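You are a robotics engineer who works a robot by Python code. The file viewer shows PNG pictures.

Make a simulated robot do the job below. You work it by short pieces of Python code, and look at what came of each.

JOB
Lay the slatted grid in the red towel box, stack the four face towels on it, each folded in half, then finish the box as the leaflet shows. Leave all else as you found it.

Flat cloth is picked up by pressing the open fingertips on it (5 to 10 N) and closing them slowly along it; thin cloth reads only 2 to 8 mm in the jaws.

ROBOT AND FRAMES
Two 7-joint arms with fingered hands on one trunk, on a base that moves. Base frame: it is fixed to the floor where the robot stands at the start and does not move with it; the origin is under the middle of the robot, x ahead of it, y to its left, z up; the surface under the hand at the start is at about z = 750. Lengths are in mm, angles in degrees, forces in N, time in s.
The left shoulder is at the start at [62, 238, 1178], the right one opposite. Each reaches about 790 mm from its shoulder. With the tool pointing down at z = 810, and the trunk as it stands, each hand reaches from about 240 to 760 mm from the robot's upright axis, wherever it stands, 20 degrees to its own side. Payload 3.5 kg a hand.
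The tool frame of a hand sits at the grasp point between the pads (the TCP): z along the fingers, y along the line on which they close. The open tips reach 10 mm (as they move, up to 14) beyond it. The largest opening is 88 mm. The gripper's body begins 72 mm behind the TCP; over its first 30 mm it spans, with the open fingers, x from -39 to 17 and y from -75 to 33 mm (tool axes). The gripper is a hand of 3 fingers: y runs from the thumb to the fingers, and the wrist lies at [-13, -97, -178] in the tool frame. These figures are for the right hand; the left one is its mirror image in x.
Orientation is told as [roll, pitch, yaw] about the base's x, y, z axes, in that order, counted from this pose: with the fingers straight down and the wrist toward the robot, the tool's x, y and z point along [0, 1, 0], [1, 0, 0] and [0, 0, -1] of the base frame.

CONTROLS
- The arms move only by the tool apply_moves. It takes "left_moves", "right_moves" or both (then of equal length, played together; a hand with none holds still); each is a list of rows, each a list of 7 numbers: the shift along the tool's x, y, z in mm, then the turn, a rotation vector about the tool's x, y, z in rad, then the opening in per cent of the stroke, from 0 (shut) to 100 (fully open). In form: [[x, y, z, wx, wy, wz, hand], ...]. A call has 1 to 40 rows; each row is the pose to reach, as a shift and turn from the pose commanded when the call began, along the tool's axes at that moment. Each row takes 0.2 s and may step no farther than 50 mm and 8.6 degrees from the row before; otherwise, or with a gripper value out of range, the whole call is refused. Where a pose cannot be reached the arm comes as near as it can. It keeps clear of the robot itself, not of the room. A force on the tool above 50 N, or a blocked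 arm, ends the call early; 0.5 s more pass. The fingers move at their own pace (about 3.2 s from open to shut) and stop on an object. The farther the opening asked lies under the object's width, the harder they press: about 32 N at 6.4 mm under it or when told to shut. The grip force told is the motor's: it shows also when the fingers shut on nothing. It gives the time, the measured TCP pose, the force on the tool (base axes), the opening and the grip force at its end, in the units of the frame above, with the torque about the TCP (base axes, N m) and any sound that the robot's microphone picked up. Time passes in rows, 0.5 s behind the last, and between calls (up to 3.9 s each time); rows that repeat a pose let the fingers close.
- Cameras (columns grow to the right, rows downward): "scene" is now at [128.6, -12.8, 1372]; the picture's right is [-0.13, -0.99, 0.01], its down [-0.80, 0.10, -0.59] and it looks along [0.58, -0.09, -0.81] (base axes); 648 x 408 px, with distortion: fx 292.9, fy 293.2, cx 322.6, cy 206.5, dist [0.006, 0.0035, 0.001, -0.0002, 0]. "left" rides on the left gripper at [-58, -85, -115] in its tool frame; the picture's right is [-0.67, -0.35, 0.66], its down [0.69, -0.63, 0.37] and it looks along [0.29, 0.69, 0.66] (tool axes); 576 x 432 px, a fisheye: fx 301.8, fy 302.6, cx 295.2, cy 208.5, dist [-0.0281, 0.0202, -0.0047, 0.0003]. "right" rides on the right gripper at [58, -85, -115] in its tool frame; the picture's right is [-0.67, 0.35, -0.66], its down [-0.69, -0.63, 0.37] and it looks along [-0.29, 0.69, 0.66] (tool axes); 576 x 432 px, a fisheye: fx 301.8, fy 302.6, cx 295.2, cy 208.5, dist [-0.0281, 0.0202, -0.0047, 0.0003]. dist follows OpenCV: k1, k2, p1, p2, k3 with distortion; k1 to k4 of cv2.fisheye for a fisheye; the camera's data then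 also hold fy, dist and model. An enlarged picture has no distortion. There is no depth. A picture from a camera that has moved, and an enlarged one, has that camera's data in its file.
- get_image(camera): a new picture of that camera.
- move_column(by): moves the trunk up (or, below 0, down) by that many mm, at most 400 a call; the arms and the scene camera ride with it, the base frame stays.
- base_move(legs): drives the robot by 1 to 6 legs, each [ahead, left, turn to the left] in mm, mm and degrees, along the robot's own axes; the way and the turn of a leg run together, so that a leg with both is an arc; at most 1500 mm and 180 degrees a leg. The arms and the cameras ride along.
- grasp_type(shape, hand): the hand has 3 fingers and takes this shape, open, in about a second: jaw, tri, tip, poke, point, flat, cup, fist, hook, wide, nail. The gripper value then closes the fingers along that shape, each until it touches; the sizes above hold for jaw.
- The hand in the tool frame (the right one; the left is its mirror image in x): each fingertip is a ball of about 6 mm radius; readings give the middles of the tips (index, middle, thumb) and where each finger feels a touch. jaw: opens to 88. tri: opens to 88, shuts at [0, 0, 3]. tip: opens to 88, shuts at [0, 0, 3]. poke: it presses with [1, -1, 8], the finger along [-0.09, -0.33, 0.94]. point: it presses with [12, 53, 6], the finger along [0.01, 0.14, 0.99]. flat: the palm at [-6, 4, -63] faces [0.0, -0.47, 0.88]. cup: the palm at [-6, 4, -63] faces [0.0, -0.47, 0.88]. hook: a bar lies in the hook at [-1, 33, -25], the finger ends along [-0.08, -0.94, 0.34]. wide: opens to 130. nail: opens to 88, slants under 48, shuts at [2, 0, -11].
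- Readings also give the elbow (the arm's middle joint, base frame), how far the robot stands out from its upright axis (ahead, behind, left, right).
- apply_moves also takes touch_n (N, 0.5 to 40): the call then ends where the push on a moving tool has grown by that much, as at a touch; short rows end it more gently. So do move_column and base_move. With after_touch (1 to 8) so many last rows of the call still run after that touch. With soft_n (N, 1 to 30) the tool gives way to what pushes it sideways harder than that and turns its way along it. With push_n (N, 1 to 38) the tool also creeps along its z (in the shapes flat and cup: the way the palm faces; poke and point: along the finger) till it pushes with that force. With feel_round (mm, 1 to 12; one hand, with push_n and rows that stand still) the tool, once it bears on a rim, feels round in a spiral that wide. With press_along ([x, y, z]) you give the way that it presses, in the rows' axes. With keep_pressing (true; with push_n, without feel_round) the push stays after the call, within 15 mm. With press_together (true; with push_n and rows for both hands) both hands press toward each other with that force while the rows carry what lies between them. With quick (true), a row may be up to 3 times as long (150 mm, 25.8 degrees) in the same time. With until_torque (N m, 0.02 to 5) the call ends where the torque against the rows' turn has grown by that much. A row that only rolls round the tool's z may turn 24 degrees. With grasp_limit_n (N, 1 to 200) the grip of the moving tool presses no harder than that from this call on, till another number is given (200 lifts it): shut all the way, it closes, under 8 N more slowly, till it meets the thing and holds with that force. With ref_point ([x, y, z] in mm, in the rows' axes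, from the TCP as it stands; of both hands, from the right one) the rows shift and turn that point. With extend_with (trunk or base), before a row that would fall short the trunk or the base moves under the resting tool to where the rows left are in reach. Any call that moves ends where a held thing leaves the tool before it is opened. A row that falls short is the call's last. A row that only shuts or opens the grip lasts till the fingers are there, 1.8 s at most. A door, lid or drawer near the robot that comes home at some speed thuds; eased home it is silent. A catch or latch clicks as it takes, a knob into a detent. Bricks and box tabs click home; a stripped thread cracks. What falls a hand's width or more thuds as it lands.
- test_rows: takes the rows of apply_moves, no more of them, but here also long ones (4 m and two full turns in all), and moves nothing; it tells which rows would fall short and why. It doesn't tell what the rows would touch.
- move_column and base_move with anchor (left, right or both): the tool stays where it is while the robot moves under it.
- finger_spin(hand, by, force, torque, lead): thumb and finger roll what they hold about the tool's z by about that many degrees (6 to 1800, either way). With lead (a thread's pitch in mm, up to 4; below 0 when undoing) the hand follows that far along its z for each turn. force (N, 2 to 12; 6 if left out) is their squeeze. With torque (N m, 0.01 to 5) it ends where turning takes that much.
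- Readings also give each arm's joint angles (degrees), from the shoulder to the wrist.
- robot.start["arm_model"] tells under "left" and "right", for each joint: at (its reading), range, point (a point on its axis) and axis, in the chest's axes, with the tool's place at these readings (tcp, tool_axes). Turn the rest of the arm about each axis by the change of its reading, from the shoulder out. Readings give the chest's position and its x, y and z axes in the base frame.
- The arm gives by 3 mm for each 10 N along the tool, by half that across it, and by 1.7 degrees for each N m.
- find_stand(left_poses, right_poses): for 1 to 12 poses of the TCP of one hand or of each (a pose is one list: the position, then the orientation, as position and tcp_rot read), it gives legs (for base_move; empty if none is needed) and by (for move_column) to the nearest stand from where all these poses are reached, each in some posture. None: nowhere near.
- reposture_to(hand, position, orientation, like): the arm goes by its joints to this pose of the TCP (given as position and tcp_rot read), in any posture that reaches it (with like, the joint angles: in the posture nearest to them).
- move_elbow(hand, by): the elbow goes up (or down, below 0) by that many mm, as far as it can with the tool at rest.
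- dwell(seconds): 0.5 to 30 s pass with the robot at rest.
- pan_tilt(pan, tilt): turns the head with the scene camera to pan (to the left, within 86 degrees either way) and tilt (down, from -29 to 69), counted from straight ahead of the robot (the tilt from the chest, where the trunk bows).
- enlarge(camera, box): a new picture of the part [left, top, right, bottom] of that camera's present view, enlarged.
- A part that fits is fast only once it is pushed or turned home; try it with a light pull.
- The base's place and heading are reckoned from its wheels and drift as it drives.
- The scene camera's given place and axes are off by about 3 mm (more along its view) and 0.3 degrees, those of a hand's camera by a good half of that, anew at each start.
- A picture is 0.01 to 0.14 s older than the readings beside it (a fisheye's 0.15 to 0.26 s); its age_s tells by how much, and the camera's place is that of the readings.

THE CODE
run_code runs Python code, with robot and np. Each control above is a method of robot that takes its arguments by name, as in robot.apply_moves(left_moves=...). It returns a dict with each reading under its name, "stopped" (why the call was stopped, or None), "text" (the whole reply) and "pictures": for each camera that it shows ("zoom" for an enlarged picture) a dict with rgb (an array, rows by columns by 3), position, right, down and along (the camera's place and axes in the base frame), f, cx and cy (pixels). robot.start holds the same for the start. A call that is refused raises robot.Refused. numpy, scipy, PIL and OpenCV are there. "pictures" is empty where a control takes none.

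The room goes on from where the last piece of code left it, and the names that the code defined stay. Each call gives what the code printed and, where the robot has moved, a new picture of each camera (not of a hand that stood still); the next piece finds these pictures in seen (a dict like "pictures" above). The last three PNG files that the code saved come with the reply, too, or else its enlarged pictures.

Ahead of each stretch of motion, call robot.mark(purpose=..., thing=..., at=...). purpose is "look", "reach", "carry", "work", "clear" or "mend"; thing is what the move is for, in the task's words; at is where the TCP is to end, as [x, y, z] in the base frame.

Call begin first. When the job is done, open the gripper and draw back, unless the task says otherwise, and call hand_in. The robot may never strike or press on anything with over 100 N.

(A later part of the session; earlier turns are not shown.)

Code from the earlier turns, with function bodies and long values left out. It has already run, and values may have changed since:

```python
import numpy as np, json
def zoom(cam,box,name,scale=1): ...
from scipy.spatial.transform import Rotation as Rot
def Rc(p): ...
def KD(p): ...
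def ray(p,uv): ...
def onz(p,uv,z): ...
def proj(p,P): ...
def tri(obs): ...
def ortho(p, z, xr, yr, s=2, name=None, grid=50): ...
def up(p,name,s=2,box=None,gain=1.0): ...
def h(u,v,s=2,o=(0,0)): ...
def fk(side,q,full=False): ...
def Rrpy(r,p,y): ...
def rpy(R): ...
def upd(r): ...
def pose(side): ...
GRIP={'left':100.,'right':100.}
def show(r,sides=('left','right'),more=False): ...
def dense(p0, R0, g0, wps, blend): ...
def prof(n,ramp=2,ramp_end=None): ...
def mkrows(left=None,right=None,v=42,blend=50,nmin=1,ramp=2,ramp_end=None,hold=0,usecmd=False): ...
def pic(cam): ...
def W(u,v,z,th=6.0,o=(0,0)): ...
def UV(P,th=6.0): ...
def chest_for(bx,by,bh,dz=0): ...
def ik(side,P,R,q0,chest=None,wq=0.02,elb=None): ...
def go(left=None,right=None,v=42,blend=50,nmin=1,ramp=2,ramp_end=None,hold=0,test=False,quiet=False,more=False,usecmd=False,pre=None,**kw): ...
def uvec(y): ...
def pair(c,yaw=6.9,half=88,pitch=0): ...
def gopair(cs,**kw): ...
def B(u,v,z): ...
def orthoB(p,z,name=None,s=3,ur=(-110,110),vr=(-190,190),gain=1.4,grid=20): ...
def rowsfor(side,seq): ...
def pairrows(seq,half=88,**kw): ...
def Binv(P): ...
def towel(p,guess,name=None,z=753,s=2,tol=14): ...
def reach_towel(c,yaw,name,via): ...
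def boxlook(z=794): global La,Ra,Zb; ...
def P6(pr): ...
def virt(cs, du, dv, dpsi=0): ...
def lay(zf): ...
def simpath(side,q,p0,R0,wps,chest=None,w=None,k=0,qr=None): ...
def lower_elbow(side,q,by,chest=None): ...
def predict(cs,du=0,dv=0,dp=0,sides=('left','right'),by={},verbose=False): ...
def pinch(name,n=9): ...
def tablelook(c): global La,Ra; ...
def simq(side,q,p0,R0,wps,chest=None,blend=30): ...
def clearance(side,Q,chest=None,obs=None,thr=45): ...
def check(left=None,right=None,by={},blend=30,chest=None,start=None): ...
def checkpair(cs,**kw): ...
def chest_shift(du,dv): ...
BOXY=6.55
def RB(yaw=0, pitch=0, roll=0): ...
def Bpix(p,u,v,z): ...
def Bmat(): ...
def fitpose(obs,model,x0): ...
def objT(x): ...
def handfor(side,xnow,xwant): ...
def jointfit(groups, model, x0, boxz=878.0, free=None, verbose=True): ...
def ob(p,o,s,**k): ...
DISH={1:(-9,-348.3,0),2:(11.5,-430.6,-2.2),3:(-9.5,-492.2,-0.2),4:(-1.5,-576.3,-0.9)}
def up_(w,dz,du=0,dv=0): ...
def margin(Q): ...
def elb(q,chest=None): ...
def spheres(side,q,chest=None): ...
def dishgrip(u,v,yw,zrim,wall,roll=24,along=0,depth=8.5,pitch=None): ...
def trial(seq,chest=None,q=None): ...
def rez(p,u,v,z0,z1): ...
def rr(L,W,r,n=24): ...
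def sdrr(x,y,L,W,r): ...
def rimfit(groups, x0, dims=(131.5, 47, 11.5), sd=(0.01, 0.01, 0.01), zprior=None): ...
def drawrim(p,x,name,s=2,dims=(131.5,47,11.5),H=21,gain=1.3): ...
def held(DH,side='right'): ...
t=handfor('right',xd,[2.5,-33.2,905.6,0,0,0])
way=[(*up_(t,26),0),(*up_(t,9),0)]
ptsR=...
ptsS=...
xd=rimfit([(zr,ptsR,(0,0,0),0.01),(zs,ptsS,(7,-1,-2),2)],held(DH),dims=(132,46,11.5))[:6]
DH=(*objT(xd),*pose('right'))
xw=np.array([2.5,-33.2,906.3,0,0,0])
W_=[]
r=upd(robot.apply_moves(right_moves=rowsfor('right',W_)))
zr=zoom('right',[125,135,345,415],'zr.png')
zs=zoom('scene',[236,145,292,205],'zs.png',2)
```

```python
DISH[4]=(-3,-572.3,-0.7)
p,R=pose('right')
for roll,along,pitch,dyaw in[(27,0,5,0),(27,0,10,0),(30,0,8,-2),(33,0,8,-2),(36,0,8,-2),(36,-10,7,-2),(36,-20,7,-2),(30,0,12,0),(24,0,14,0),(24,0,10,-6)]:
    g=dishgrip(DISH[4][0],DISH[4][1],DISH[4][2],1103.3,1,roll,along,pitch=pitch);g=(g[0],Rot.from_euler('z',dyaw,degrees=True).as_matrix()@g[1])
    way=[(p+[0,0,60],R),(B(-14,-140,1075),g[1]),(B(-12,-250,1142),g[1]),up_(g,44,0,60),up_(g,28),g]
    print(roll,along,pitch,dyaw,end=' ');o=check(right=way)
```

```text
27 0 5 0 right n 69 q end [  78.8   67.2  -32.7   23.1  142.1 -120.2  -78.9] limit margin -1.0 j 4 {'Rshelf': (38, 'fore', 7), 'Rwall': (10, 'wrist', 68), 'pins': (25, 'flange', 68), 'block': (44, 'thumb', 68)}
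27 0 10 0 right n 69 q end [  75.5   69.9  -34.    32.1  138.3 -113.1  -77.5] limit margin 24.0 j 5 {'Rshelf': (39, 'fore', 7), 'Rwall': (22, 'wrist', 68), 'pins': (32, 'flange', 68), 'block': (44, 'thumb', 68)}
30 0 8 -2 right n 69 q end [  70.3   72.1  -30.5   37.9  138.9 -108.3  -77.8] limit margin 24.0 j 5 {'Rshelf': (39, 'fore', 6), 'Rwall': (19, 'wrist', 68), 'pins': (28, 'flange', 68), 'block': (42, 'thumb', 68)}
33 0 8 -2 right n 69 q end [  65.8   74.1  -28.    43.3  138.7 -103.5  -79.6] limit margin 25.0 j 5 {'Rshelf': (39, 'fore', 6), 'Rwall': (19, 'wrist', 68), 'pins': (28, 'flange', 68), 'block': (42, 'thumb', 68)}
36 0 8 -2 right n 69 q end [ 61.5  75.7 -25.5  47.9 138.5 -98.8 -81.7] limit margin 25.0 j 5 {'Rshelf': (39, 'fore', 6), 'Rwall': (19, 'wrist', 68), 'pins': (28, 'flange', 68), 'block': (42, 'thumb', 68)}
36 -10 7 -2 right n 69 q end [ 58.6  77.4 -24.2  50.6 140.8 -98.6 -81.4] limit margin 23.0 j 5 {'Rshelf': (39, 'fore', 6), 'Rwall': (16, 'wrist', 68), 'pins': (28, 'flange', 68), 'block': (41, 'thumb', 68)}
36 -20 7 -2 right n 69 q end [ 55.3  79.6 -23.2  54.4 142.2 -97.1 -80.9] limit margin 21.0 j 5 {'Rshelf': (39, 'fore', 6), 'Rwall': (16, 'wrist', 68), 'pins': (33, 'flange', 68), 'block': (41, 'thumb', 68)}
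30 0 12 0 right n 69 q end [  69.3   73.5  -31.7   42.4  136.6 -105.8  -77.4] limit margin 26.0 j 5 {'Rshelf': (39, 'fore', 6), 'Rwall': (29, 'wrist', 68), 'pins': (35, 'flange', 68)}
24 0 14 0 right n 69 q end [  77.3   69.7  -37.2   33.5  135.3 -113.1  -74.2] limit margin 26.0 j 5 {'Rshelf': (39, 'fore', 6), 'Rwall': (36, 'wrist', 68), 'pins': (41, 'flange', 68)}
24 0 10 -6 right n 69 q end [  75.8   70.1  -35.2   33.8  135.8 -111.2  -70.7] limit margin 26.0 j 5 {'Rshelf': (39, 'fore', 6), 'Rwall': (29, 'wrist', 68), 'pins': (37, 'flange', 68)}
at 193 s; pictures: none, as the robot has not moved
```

```python
def g4(D,z=1103.8):
    g=dishgrip(D[0],D[1],D[2],z,1,31,0,pitch=8);return (g[0],Rot.from_euler('z',-2,degrees=True).as_matrix()@g[1])
g=g4(DISH[4]);print(Binv(g[0]))
robot.mark(purpose='clear',thing='second green dish',at=(p+[0,0,55]).round().tolist())
r=go(right=[(p+[0,0,55],R,22)],pre={'right':[22,22,22]},v=25,ramp_end=1)
way=[(B(-14,-140,1075),g[1],22),(B(-12,-250,1142),g[1],22),(*up_(g,44,0,60),22),(*up_(g,26),22)]
check(right=[w[:2] for w in way]+[g])
robot.mark(purpose='reach',thing='third green dish',at=g[0].round().tolist())
r=go(right=way,v=40,ramp_end=3,more=True)
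pr=pic('right');orthoB(pr,1103,'o1.png',s=5,ur=(-95,85),vr=(-660,-480),grid=10)
zs=zoom('scene',[200,110,320,210],'zs.png',2)
```

```text
[  -3.6 -550.2 1096.8]
t 195.7 stopped: None
  right [616.5, 141.7, 955.6] [-26.3, -2.7, 96.0] F [0.1, 2.7, -3.0] M [-0.14, -0.12, -0.06] open 19.2 gf 0.1 elb [405.0, -211.0, 1077.0]
  > right joints allow a turn about the tool's z of: [120.0, -210.0]
right n 64 q end [  68.7   73.   -29.7   40.1  139.  -106.6  -78.2] limit margin 24.0 j 5 {'Rshelf': (38, 'fore', 2), 'Rwall': (19, 'wrist', 63), 'pins': (28, 'flange', 63), 'block': (43, 'thumb', 63)}
t 200.2 stopped: None
  right [674.2, -395.8, 1121.9] [-30.9, 7.0, 89.7] F [-0.6, 1.2, -1.8] M [-0.24, -0.02, -0.06] open 19.2 gf 0.0 elb [335.0, -374.0, 1205.0]
    q [72.8, 73.3, -29.5, 39.4, 138.9, -111.0, -74.0] tips [[5.1, 15.4, 3.5], [-8.7, 14.2, 3.4], [-0.5, -16.1, 2.3]]
  > right joints allow a turn about the tool's z of: [70.0, -20.0]
at 200 s; pictures: scene, right, o1.png, zs.png
```

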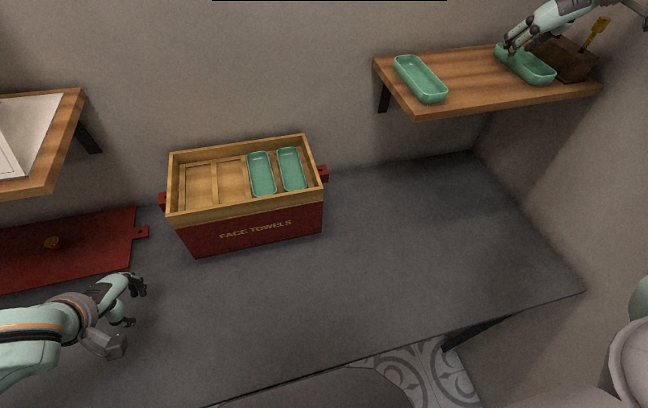

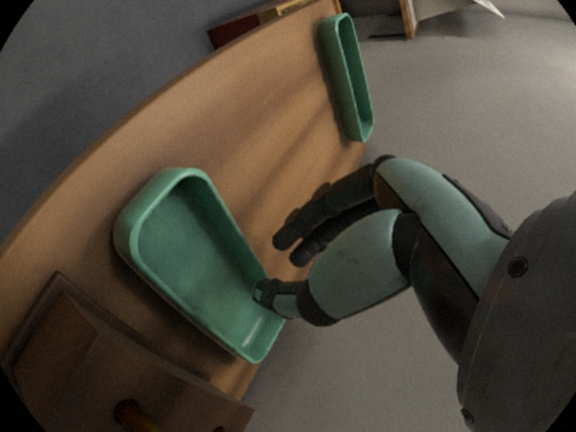

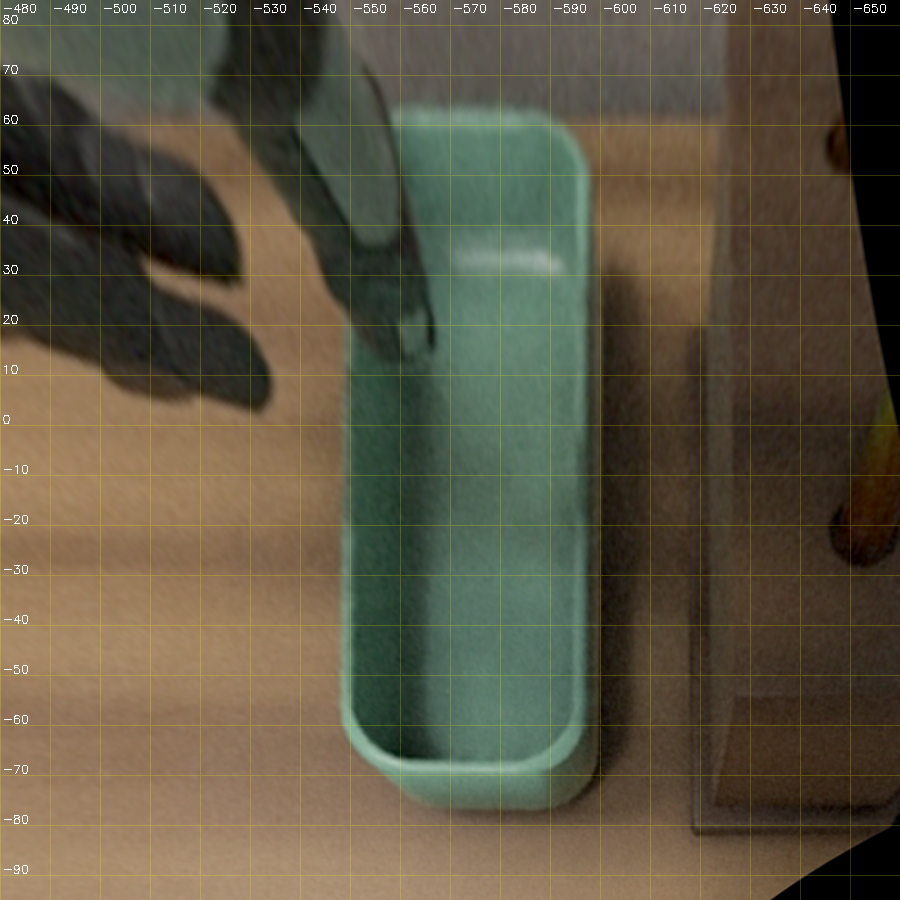

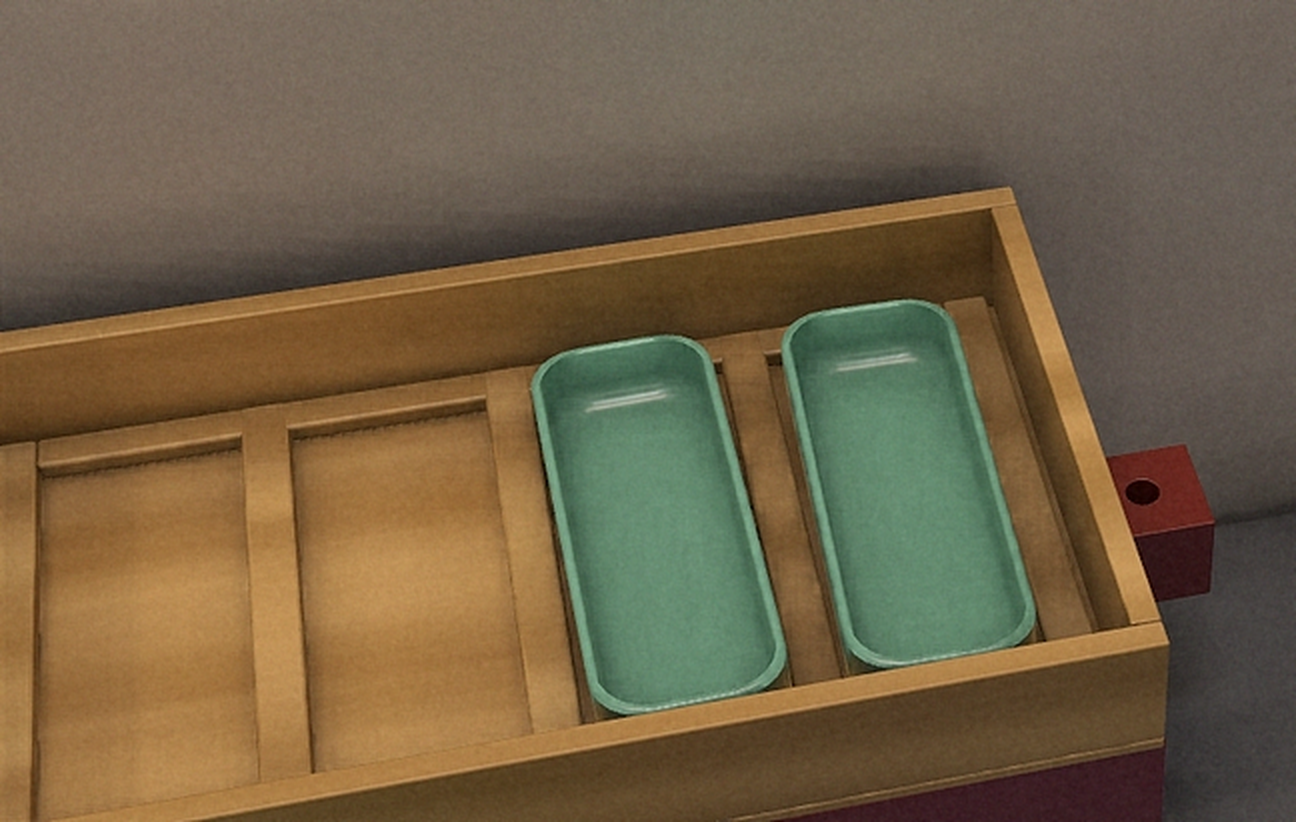

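```python
Pblk=[pr]
DISH[4]=(-3.3,-573,-0.6);g=g4(DISH[4])
rows=rowsfor('right',[(g[0]+[0,0,dz],g[1],gr) for dz,gr in((22,22),(14,20),(7,16),(2,12),(0,8),(0,0),(0,0),(0,0))])
r=upd(robot.apply_moves(right_moves=rows));GRIP['right']=0;show(r,['right'],True)
Pblk.append(pic('right'))
zr=zoom('right',[125,135,345,415],'zr.png');drawrim(zr,[*DISH[4][:2],1103.3,0,0,DISH[4][2]],'zr.png',2,(132,46,11.5))
```

```text
t 202.3 stopped: None
  right [672.9, -396.2, 1096.6] [-31.4, 6.5, 89.6] F [0.2, 1.0, -1.0] M [-0.25, 0.12, 0.1] open 6.2 gf 19.9 elb [327.0, -383.0, 1188.0]
    q [66.8, 73.8, -27.5, 43.3, 138.7, -106.4, -76.4] tips [[6.3, 5.8, 1.7], [-8.3, 6.8, 2.5], [0.7, -3.9, -0.1]]
  > right_touch: [[5.8, 2.7, 3.0], [-9.1, 3.9, 1.8], [0.9, 0.4, 0.5]]
  > right joints allow a turn about the tool's z of: [70.0, -20.0]
at 202 s; pictures: scene, right, zr.png
```

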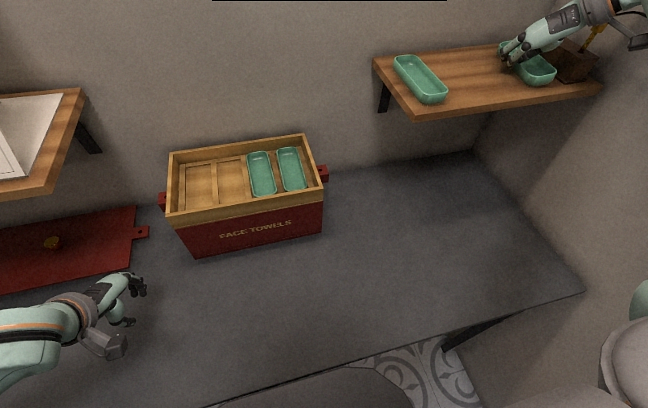

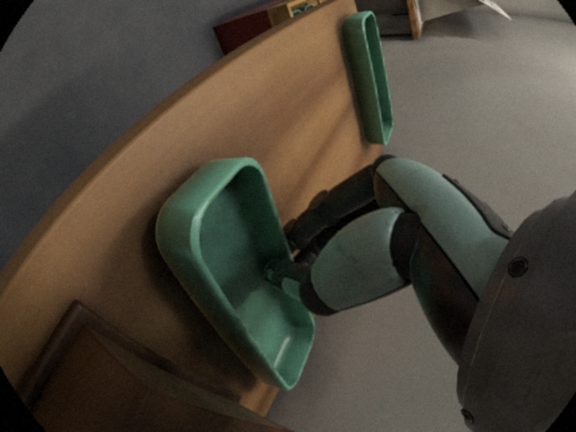

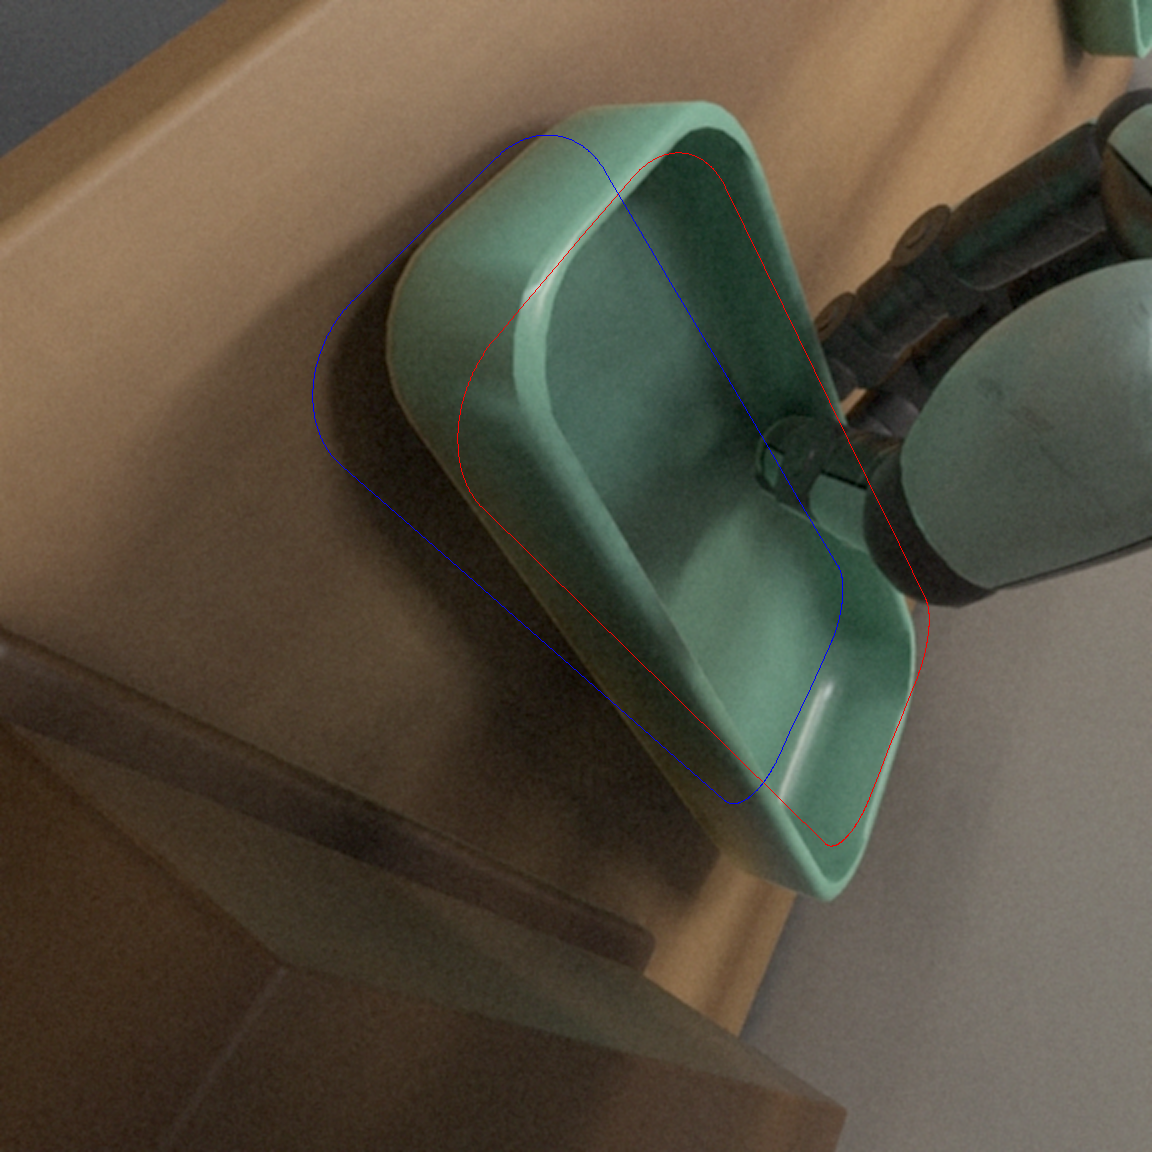

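```python
ptsR=[h(*v,2) for v in [(702,114),(735,128),(762,182),(795,290),(832,395),(908,615),(912,680),(888,765),(862,855),(827,892),(790,840),(725,725),(660,615),(595,510),(543,420),(529,360),(538,292),(566,246),(620,188),(668,136)]]
xd=rimfit([(zr,ptsR,(0,0,0),0.01)],[-3,-573,1103.3,-8,0,-5],dims=(132,46,11.5))[:6]
DH=(*objT(xd),*pose('right'))
t=handfor('right',xd,[2.5,33.8,905.3,0,0,0]);print(Binv(t[0]),rpy(t[1]))
p,R=pose('right')
way=[(p+[0,0,20]+3*uvec(BOXY)[1],R,0),(B(-8,-470,1144),R,0),(B(-12,-250,1146),t[1],0),(B(-8,-70,1085),t[1],0),(*up_(t,100),0),(*up_(t,40),0)]
check(right=[w[:2] for w in way]+[t]);go(right=way,test=True)
```

```text
pose [-6.0, -572.92, 1106.04, -7.06, 0.02, -7.82] sd [0.46, 0.27, 0.39, 0.29, 0.22, 0.27] dims [132.0, 46.0, 11.5] offs [-0.0, -0.0, -0.0] rms 0.32
[  0.8  57.2 898.7] [-31.5  -0.6  97.4]
right n 77 q end [ 67.7  21.1 -56.7  74.4  72.8 -53.7 -27. ] limit margin 25.0 j 5 {'Rwall': (18, 'wrist', 0), 'pins': (27, 'flange', 0), 'block': (42, 'thumb', 0)}
19 rows: every row is in reach
right fingertips at the last pose, as now bent (base frame): [[603.0, 212.0, 932.0], [615.0, 215.0, 940.0], [607.0, 203.0, 936.0]]
at 202 s; pictures: scene
```

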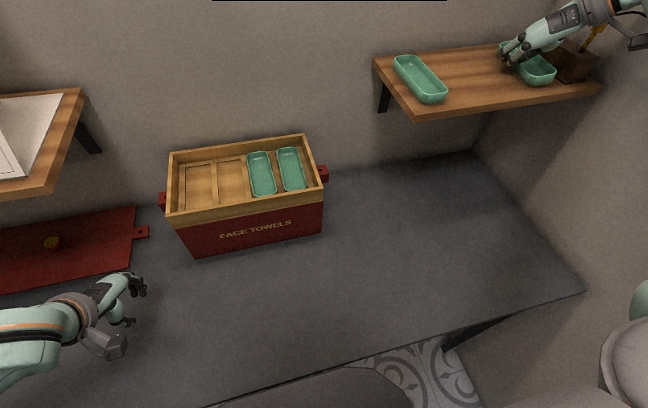

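```python
robot.mark(purpose='carry',thing='third green dish',at=t[0].round().tolist())
r=go(right=way,v=38,ramp=3,more=True)
print(held(DH))
zr=zoom('right',[125,135,345,415],'zr.png');drawrim(zr,held(DH),'zr.png',2,(132,46,11.5))
zs=zoom('scene',[160,115,280,215],'zs.png',2)
orthoB(seen['right'],887.5,'o1.png',s=4,ur=(-100,100),vr=(-80,160),grid=10)
```

```text
t 207.9 stopped: None
  right [607.6, 206.6, 936.8] [-31.6, -0.3, 97.5] F [-0.8, 2.2, -2.6] M [-0.15, 0.04, -0.01] open 3.6 gf 19.8 elb [409.0, -159.0, 1074.0]
    q [71.3, 23.8, -56.3, 79.1, 75.4, -58.2, -21.8] tips [[0.9, 6.2, 1.6], [-8.6, 5.8, 1.8], [-0.9, -3.4, 1.3]]
  > right_touch: [[0.9, 2.8, 2.0], [-7.7, 2.5, 2.4], [-1.1, -0.1, 1.0]]
  > right joints allow a turn about the tool's z of: [100.0, -80.0]
[  1.   32.5 943.5  -0.3  -0.1   0.1]
at 208 s; pictures: scene, right, zr.png, zs.png, o1.png
```

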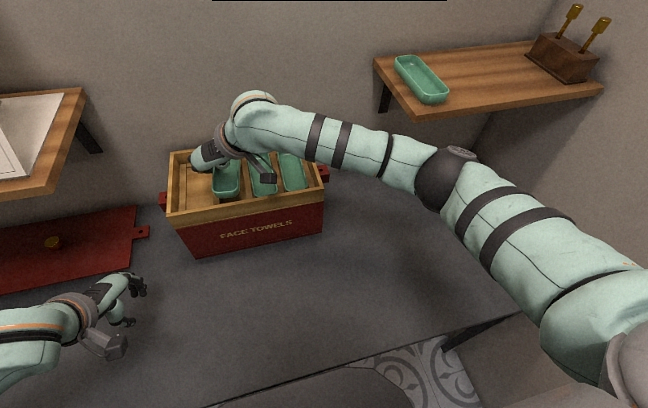

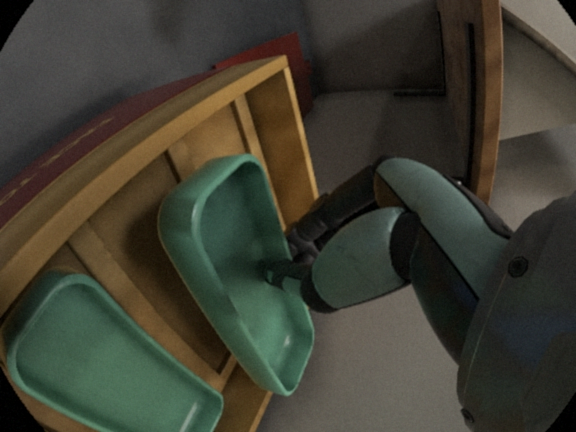

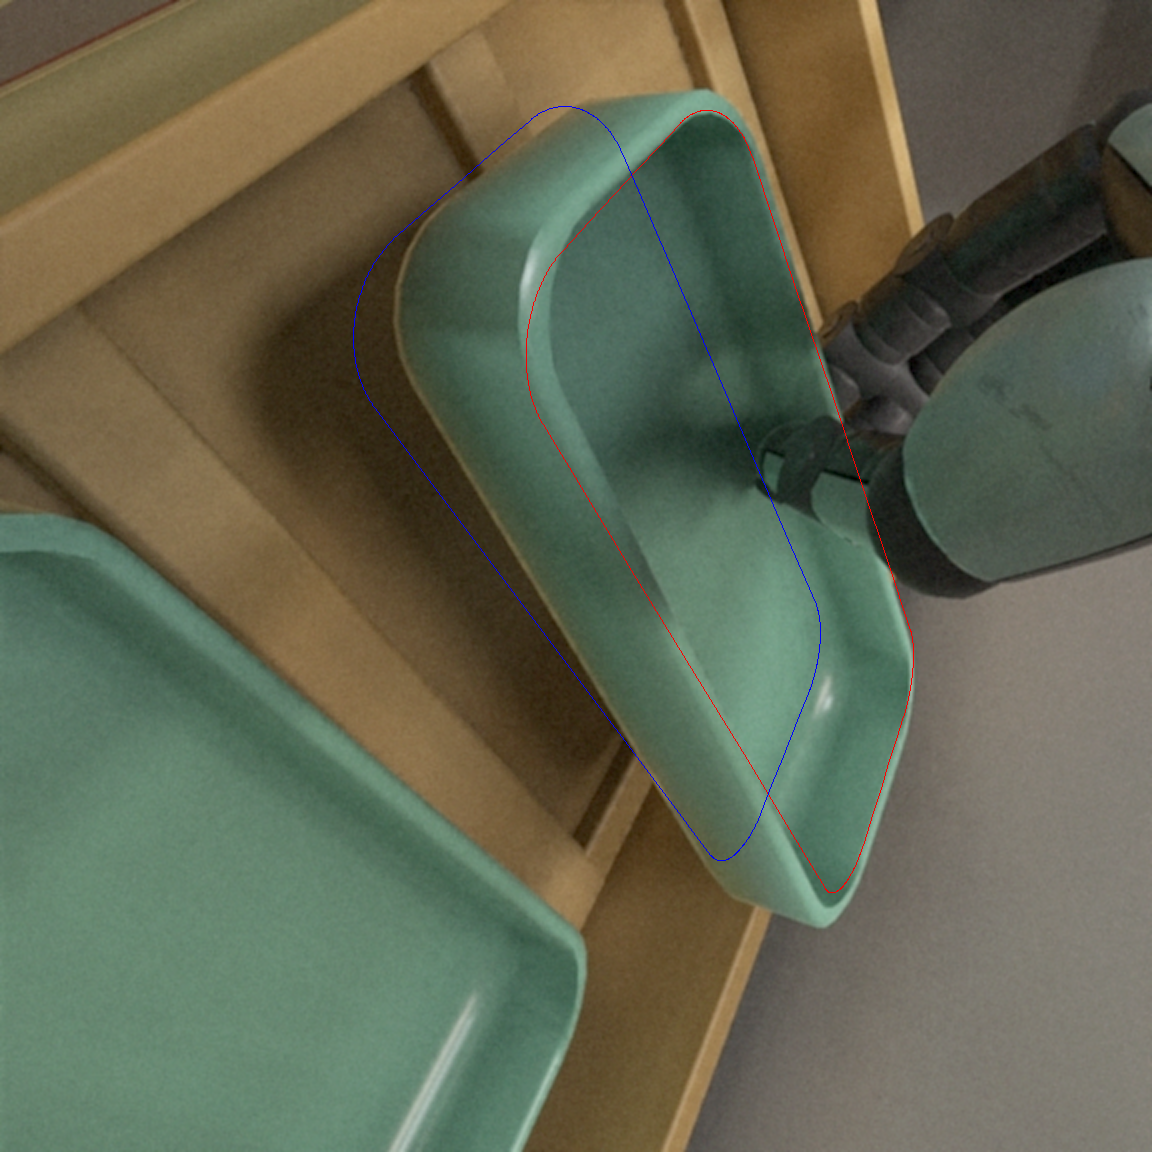

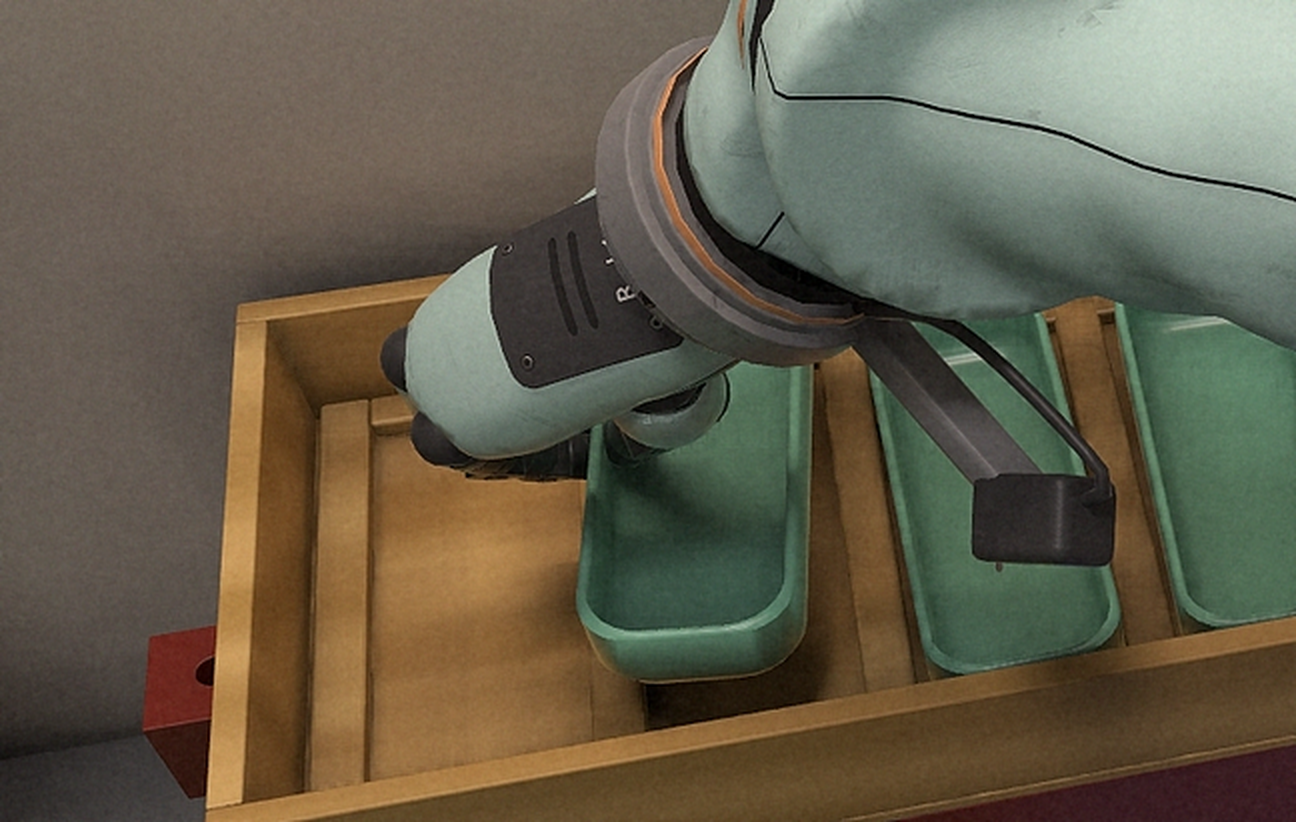

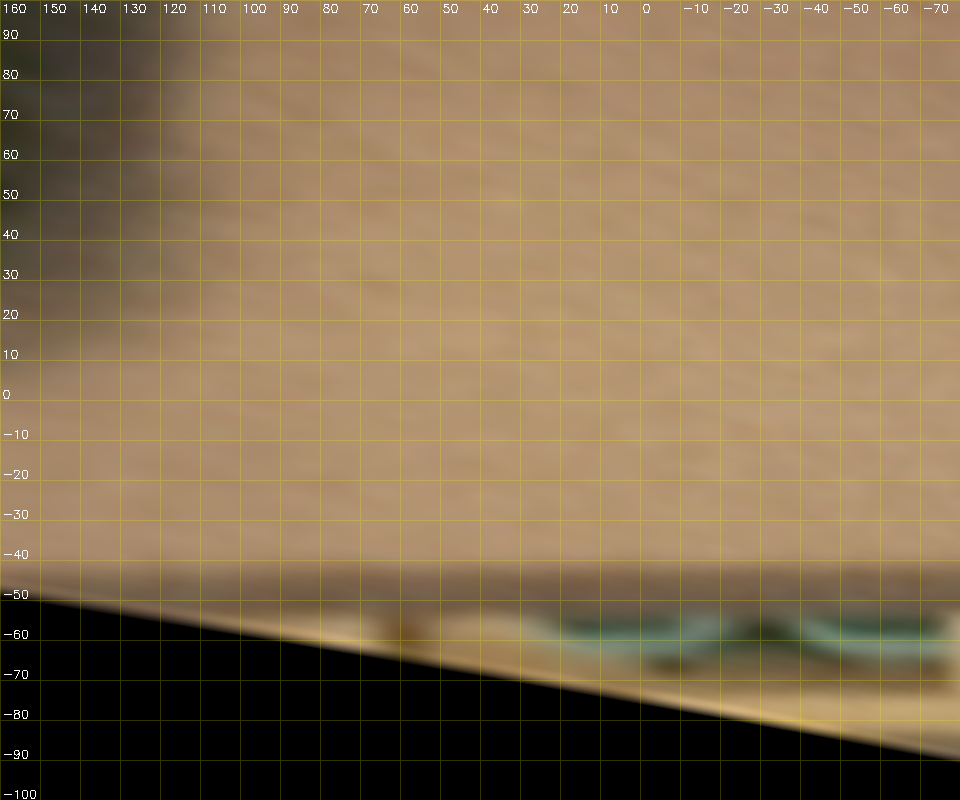

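```python
ptsR=[h(*v,2) for v in [(706,102),(738,117),(762,175),(795,285),(833,400),(905,630),(912,690),(888,780),(855,880),(824,917),(790,860),(730,735),(670,610),(605,490),(552,385),(535,320),(545,248),(575,208),(630,158),(675,118)]]
ptsS=[h(*v,2) for v in [(598,440),(592,520),(585,595),(593,622),(630,636),(685,635),(740,631),(775,617),(793,580),(797,480),(801,380)]]
xd=rimfit([(zr,ptsR,(0,0,0),0.01),(zs,ptsS,(7,-1,-2),2)],held(DH),dims=(132,46,11.5))[:6]
orthoB(seen['right'],887.5,'o1.png',s=4,ur=(-100,100),vr=(-80,160),grid=10)
```

```text
pose [2.59, 34.38, 941.24, 0.89, -2.53, -5.75] sd [0.37, 0.34, 0.32, 0.29, 0.2, 0.28] dims [132.0, 46.0, 11.5] offs [-0.0, -0.0, 0.0, 10.4, 2.3, -4.1] rms 0.54
at 208 s; pictures: o1.png
```

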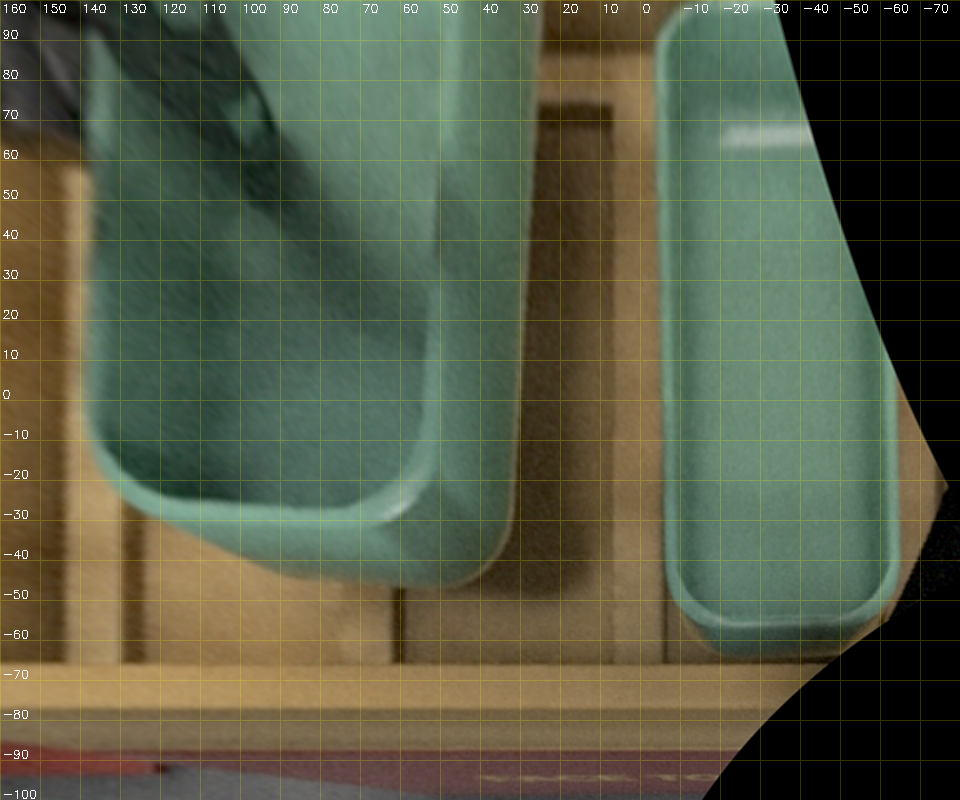

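```python
DH=(*objT(xd),*pose('right'))
t=handfor('right',xd,[2.5,34.2,905.6,0,-0.7,-2]);print(Binv(t[0]),rpy(t[1]))
way=[(*up_(t,24),0),(*up_(t,10),0)]
r=go(right=way,v=9,blend=8,more=True)
print(held(DH))
zr=zoom('right',[125,135,345,415],'zr.png');drawrim(zr,held(DH),'zr.png',2,(132,46,11.5))
zs=zoom('scene',[160,115,280,215],'zs.png',2)
```

```text
[ -2.3  55.4 901. ] [-29.7   0.4 101.2]
t 209.6 stopped: None
  right [605.4, 206.1, 911.4] [-29.5, 0.3, 101.4] F [-1.4, 1.2, -0.7] M [-0.01, -0.09, -0.06] open 4.8 gf 19.9 elb [406.0, -155.1, 1065.0]
    q [70.0, 22.5, -56.7, 74.8, 81.3, -56.9, -31.4] tips [[1.2, 5.5, 1.2], [-8.6, 5.8, 1.8], [-0.7, -5.0, 0.9]]
  > right_touch: [[1.8, 3.0, 2.3], [-9.1, 2.8, 2.7], [-0.8, -0.6, 1.1]]
  > right joints allow a turn about the tool's z of: [100.0, -70.0]
[  2.   34.5 916.    0.   -0.5  -1.8]
at 210 s; pictures: scene, right, zr.png, zs.png
```

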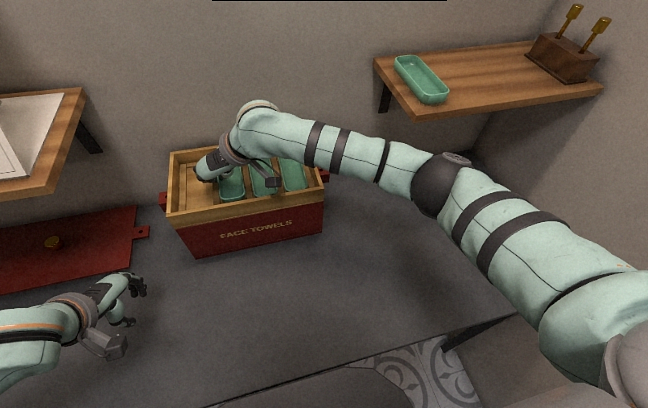

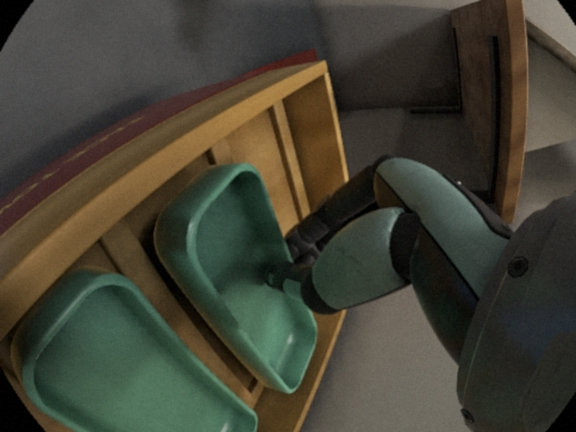

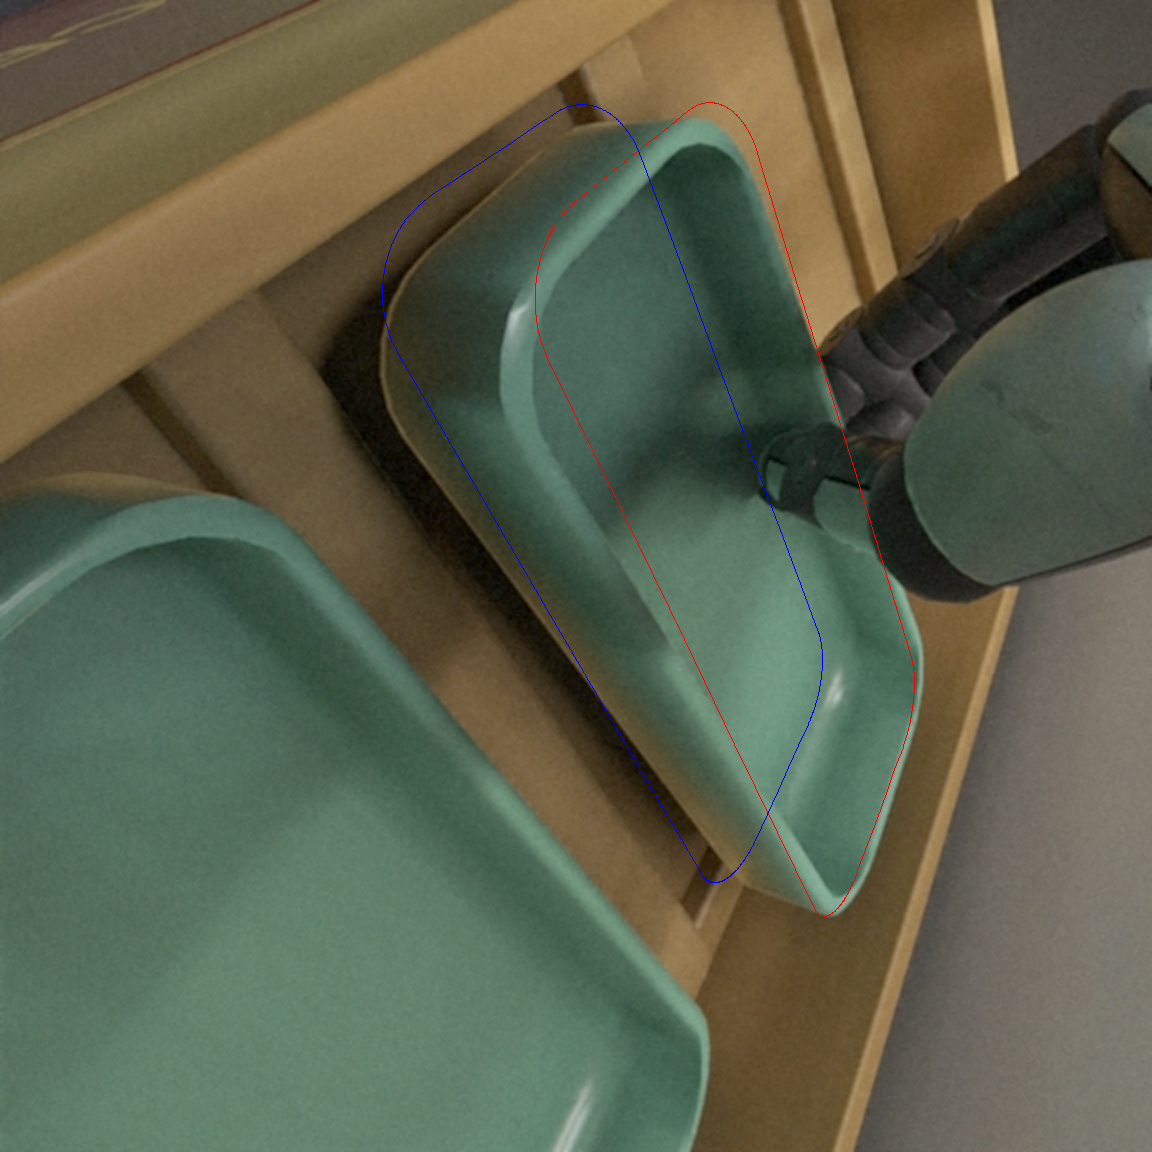

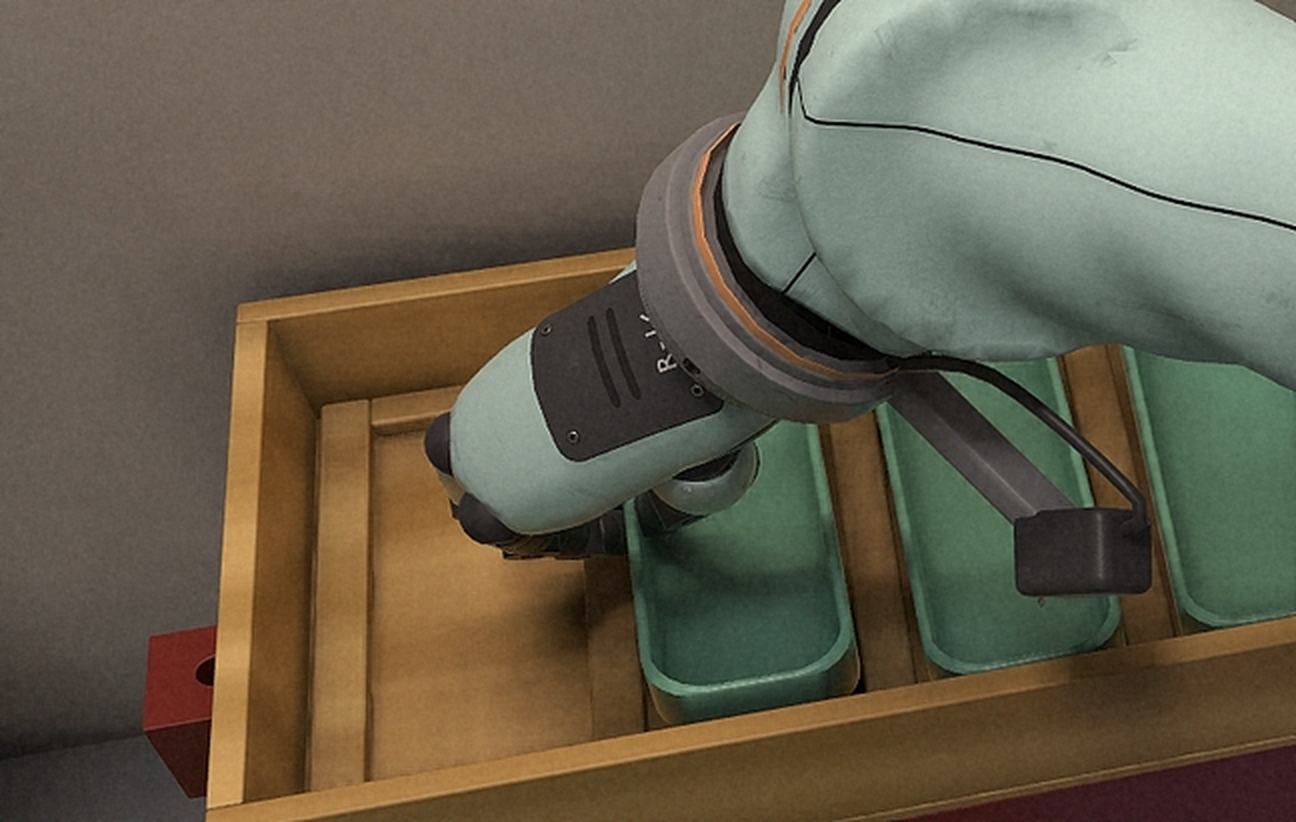

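```python
ptsR=[h(*v,2) for v in [(697,131),(732,146),(758,198),(795,295),(835,405),(912,620),(920,680),(897,770),(866,865),(833,906),(795,850),(730,745),(665,635),(595,535),(535,440),(517,380),(527,308),(557,262),(615,198),(662,150)]]
ptsS=[h(*v,2) for v in [(631,520),(639,590),(646,655),(658,682),(692,692),(745,685),(800,677),(832,660),(846,625),(830,530),(813,430)]]
xd=rimfit([(zr,ptsR,(0,0,0),0.01),(zs,ptsS,(9,1,-3),2)],held(DH),dims=(132,46,11.5))[:6]
def setdown(xd,xw,g=0):
    global DH
    DH=(*objT(xd),*pose('right'));W_=[];dz=xd[2]-xw[2]
    for f,k in((0.4,0.04),(0.8,0.15),(1,0.35),(1,0.6),(1,0.85),(1,1)):
        x=xd+(np.array(xw)-xd)*f;x[2]=xd[2]-k*dz;W_.append((*handfor('right',xd,x),g))
    r=upd(robot.apply_moves(right_moves=rowsfor('right',W_)));show(r,['right'],True);print(held(DH));return r
assert abs(xd[5])<6 and abs(xd[1]-34)<4 and abs(xd[0]-2.5)<5
r=setdown(xd,[2.5,34.2,906.8,0,0,0])
zr=zoom('right',[125,135,345,415],'zr.png');drawrim(zr,held(DH),'zr.png',2,(132,46,11.5))
zs=zoom('scene',[204,150,260,210],'zs.png',2)
```

```text
pose [3.63, 32.8, 916.84, 1.17, 0.11, 2.49] sd [0.37, 0.34, 0.34, 0.31, 0.19, 0.25] dims [132.0, 46.0, 11.5] offs [-0.0, -0.0, 0.0, 11.5, 1.4, -4.6] rms 0.48
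t 211.1 stopped: None
  right [606.0, 207.7, 900.8] [-29.7, 1.3, 98.8] F [-0.8, 0.8, -2.9] M [-0.03, -0.1, 0.12] open 5.6 gf 20.0 elb [404.0, -150.0, 1062.0]
    q [69.7, 21.4, -57.8, 74.3, 76.8, -56.5, -27.0] tips [[1.6, 4.8, 2.1], [-8.6, 5.8, 1.8], [-0.7, -5.0, 0.9]]
  > right_touch: [[2.2, 2.8, 1.4], [-8.0, 1.8, 1.6], [-1.2, -0.5, 0.9]]
  > right joints allow a turn about the tool's z of: [100.0, -60.0]
[  3.3  34.1 906.7   0.2  -0.1  -0.1]
at 211 s; pictures: scene, right, zr.png, zs.png
```

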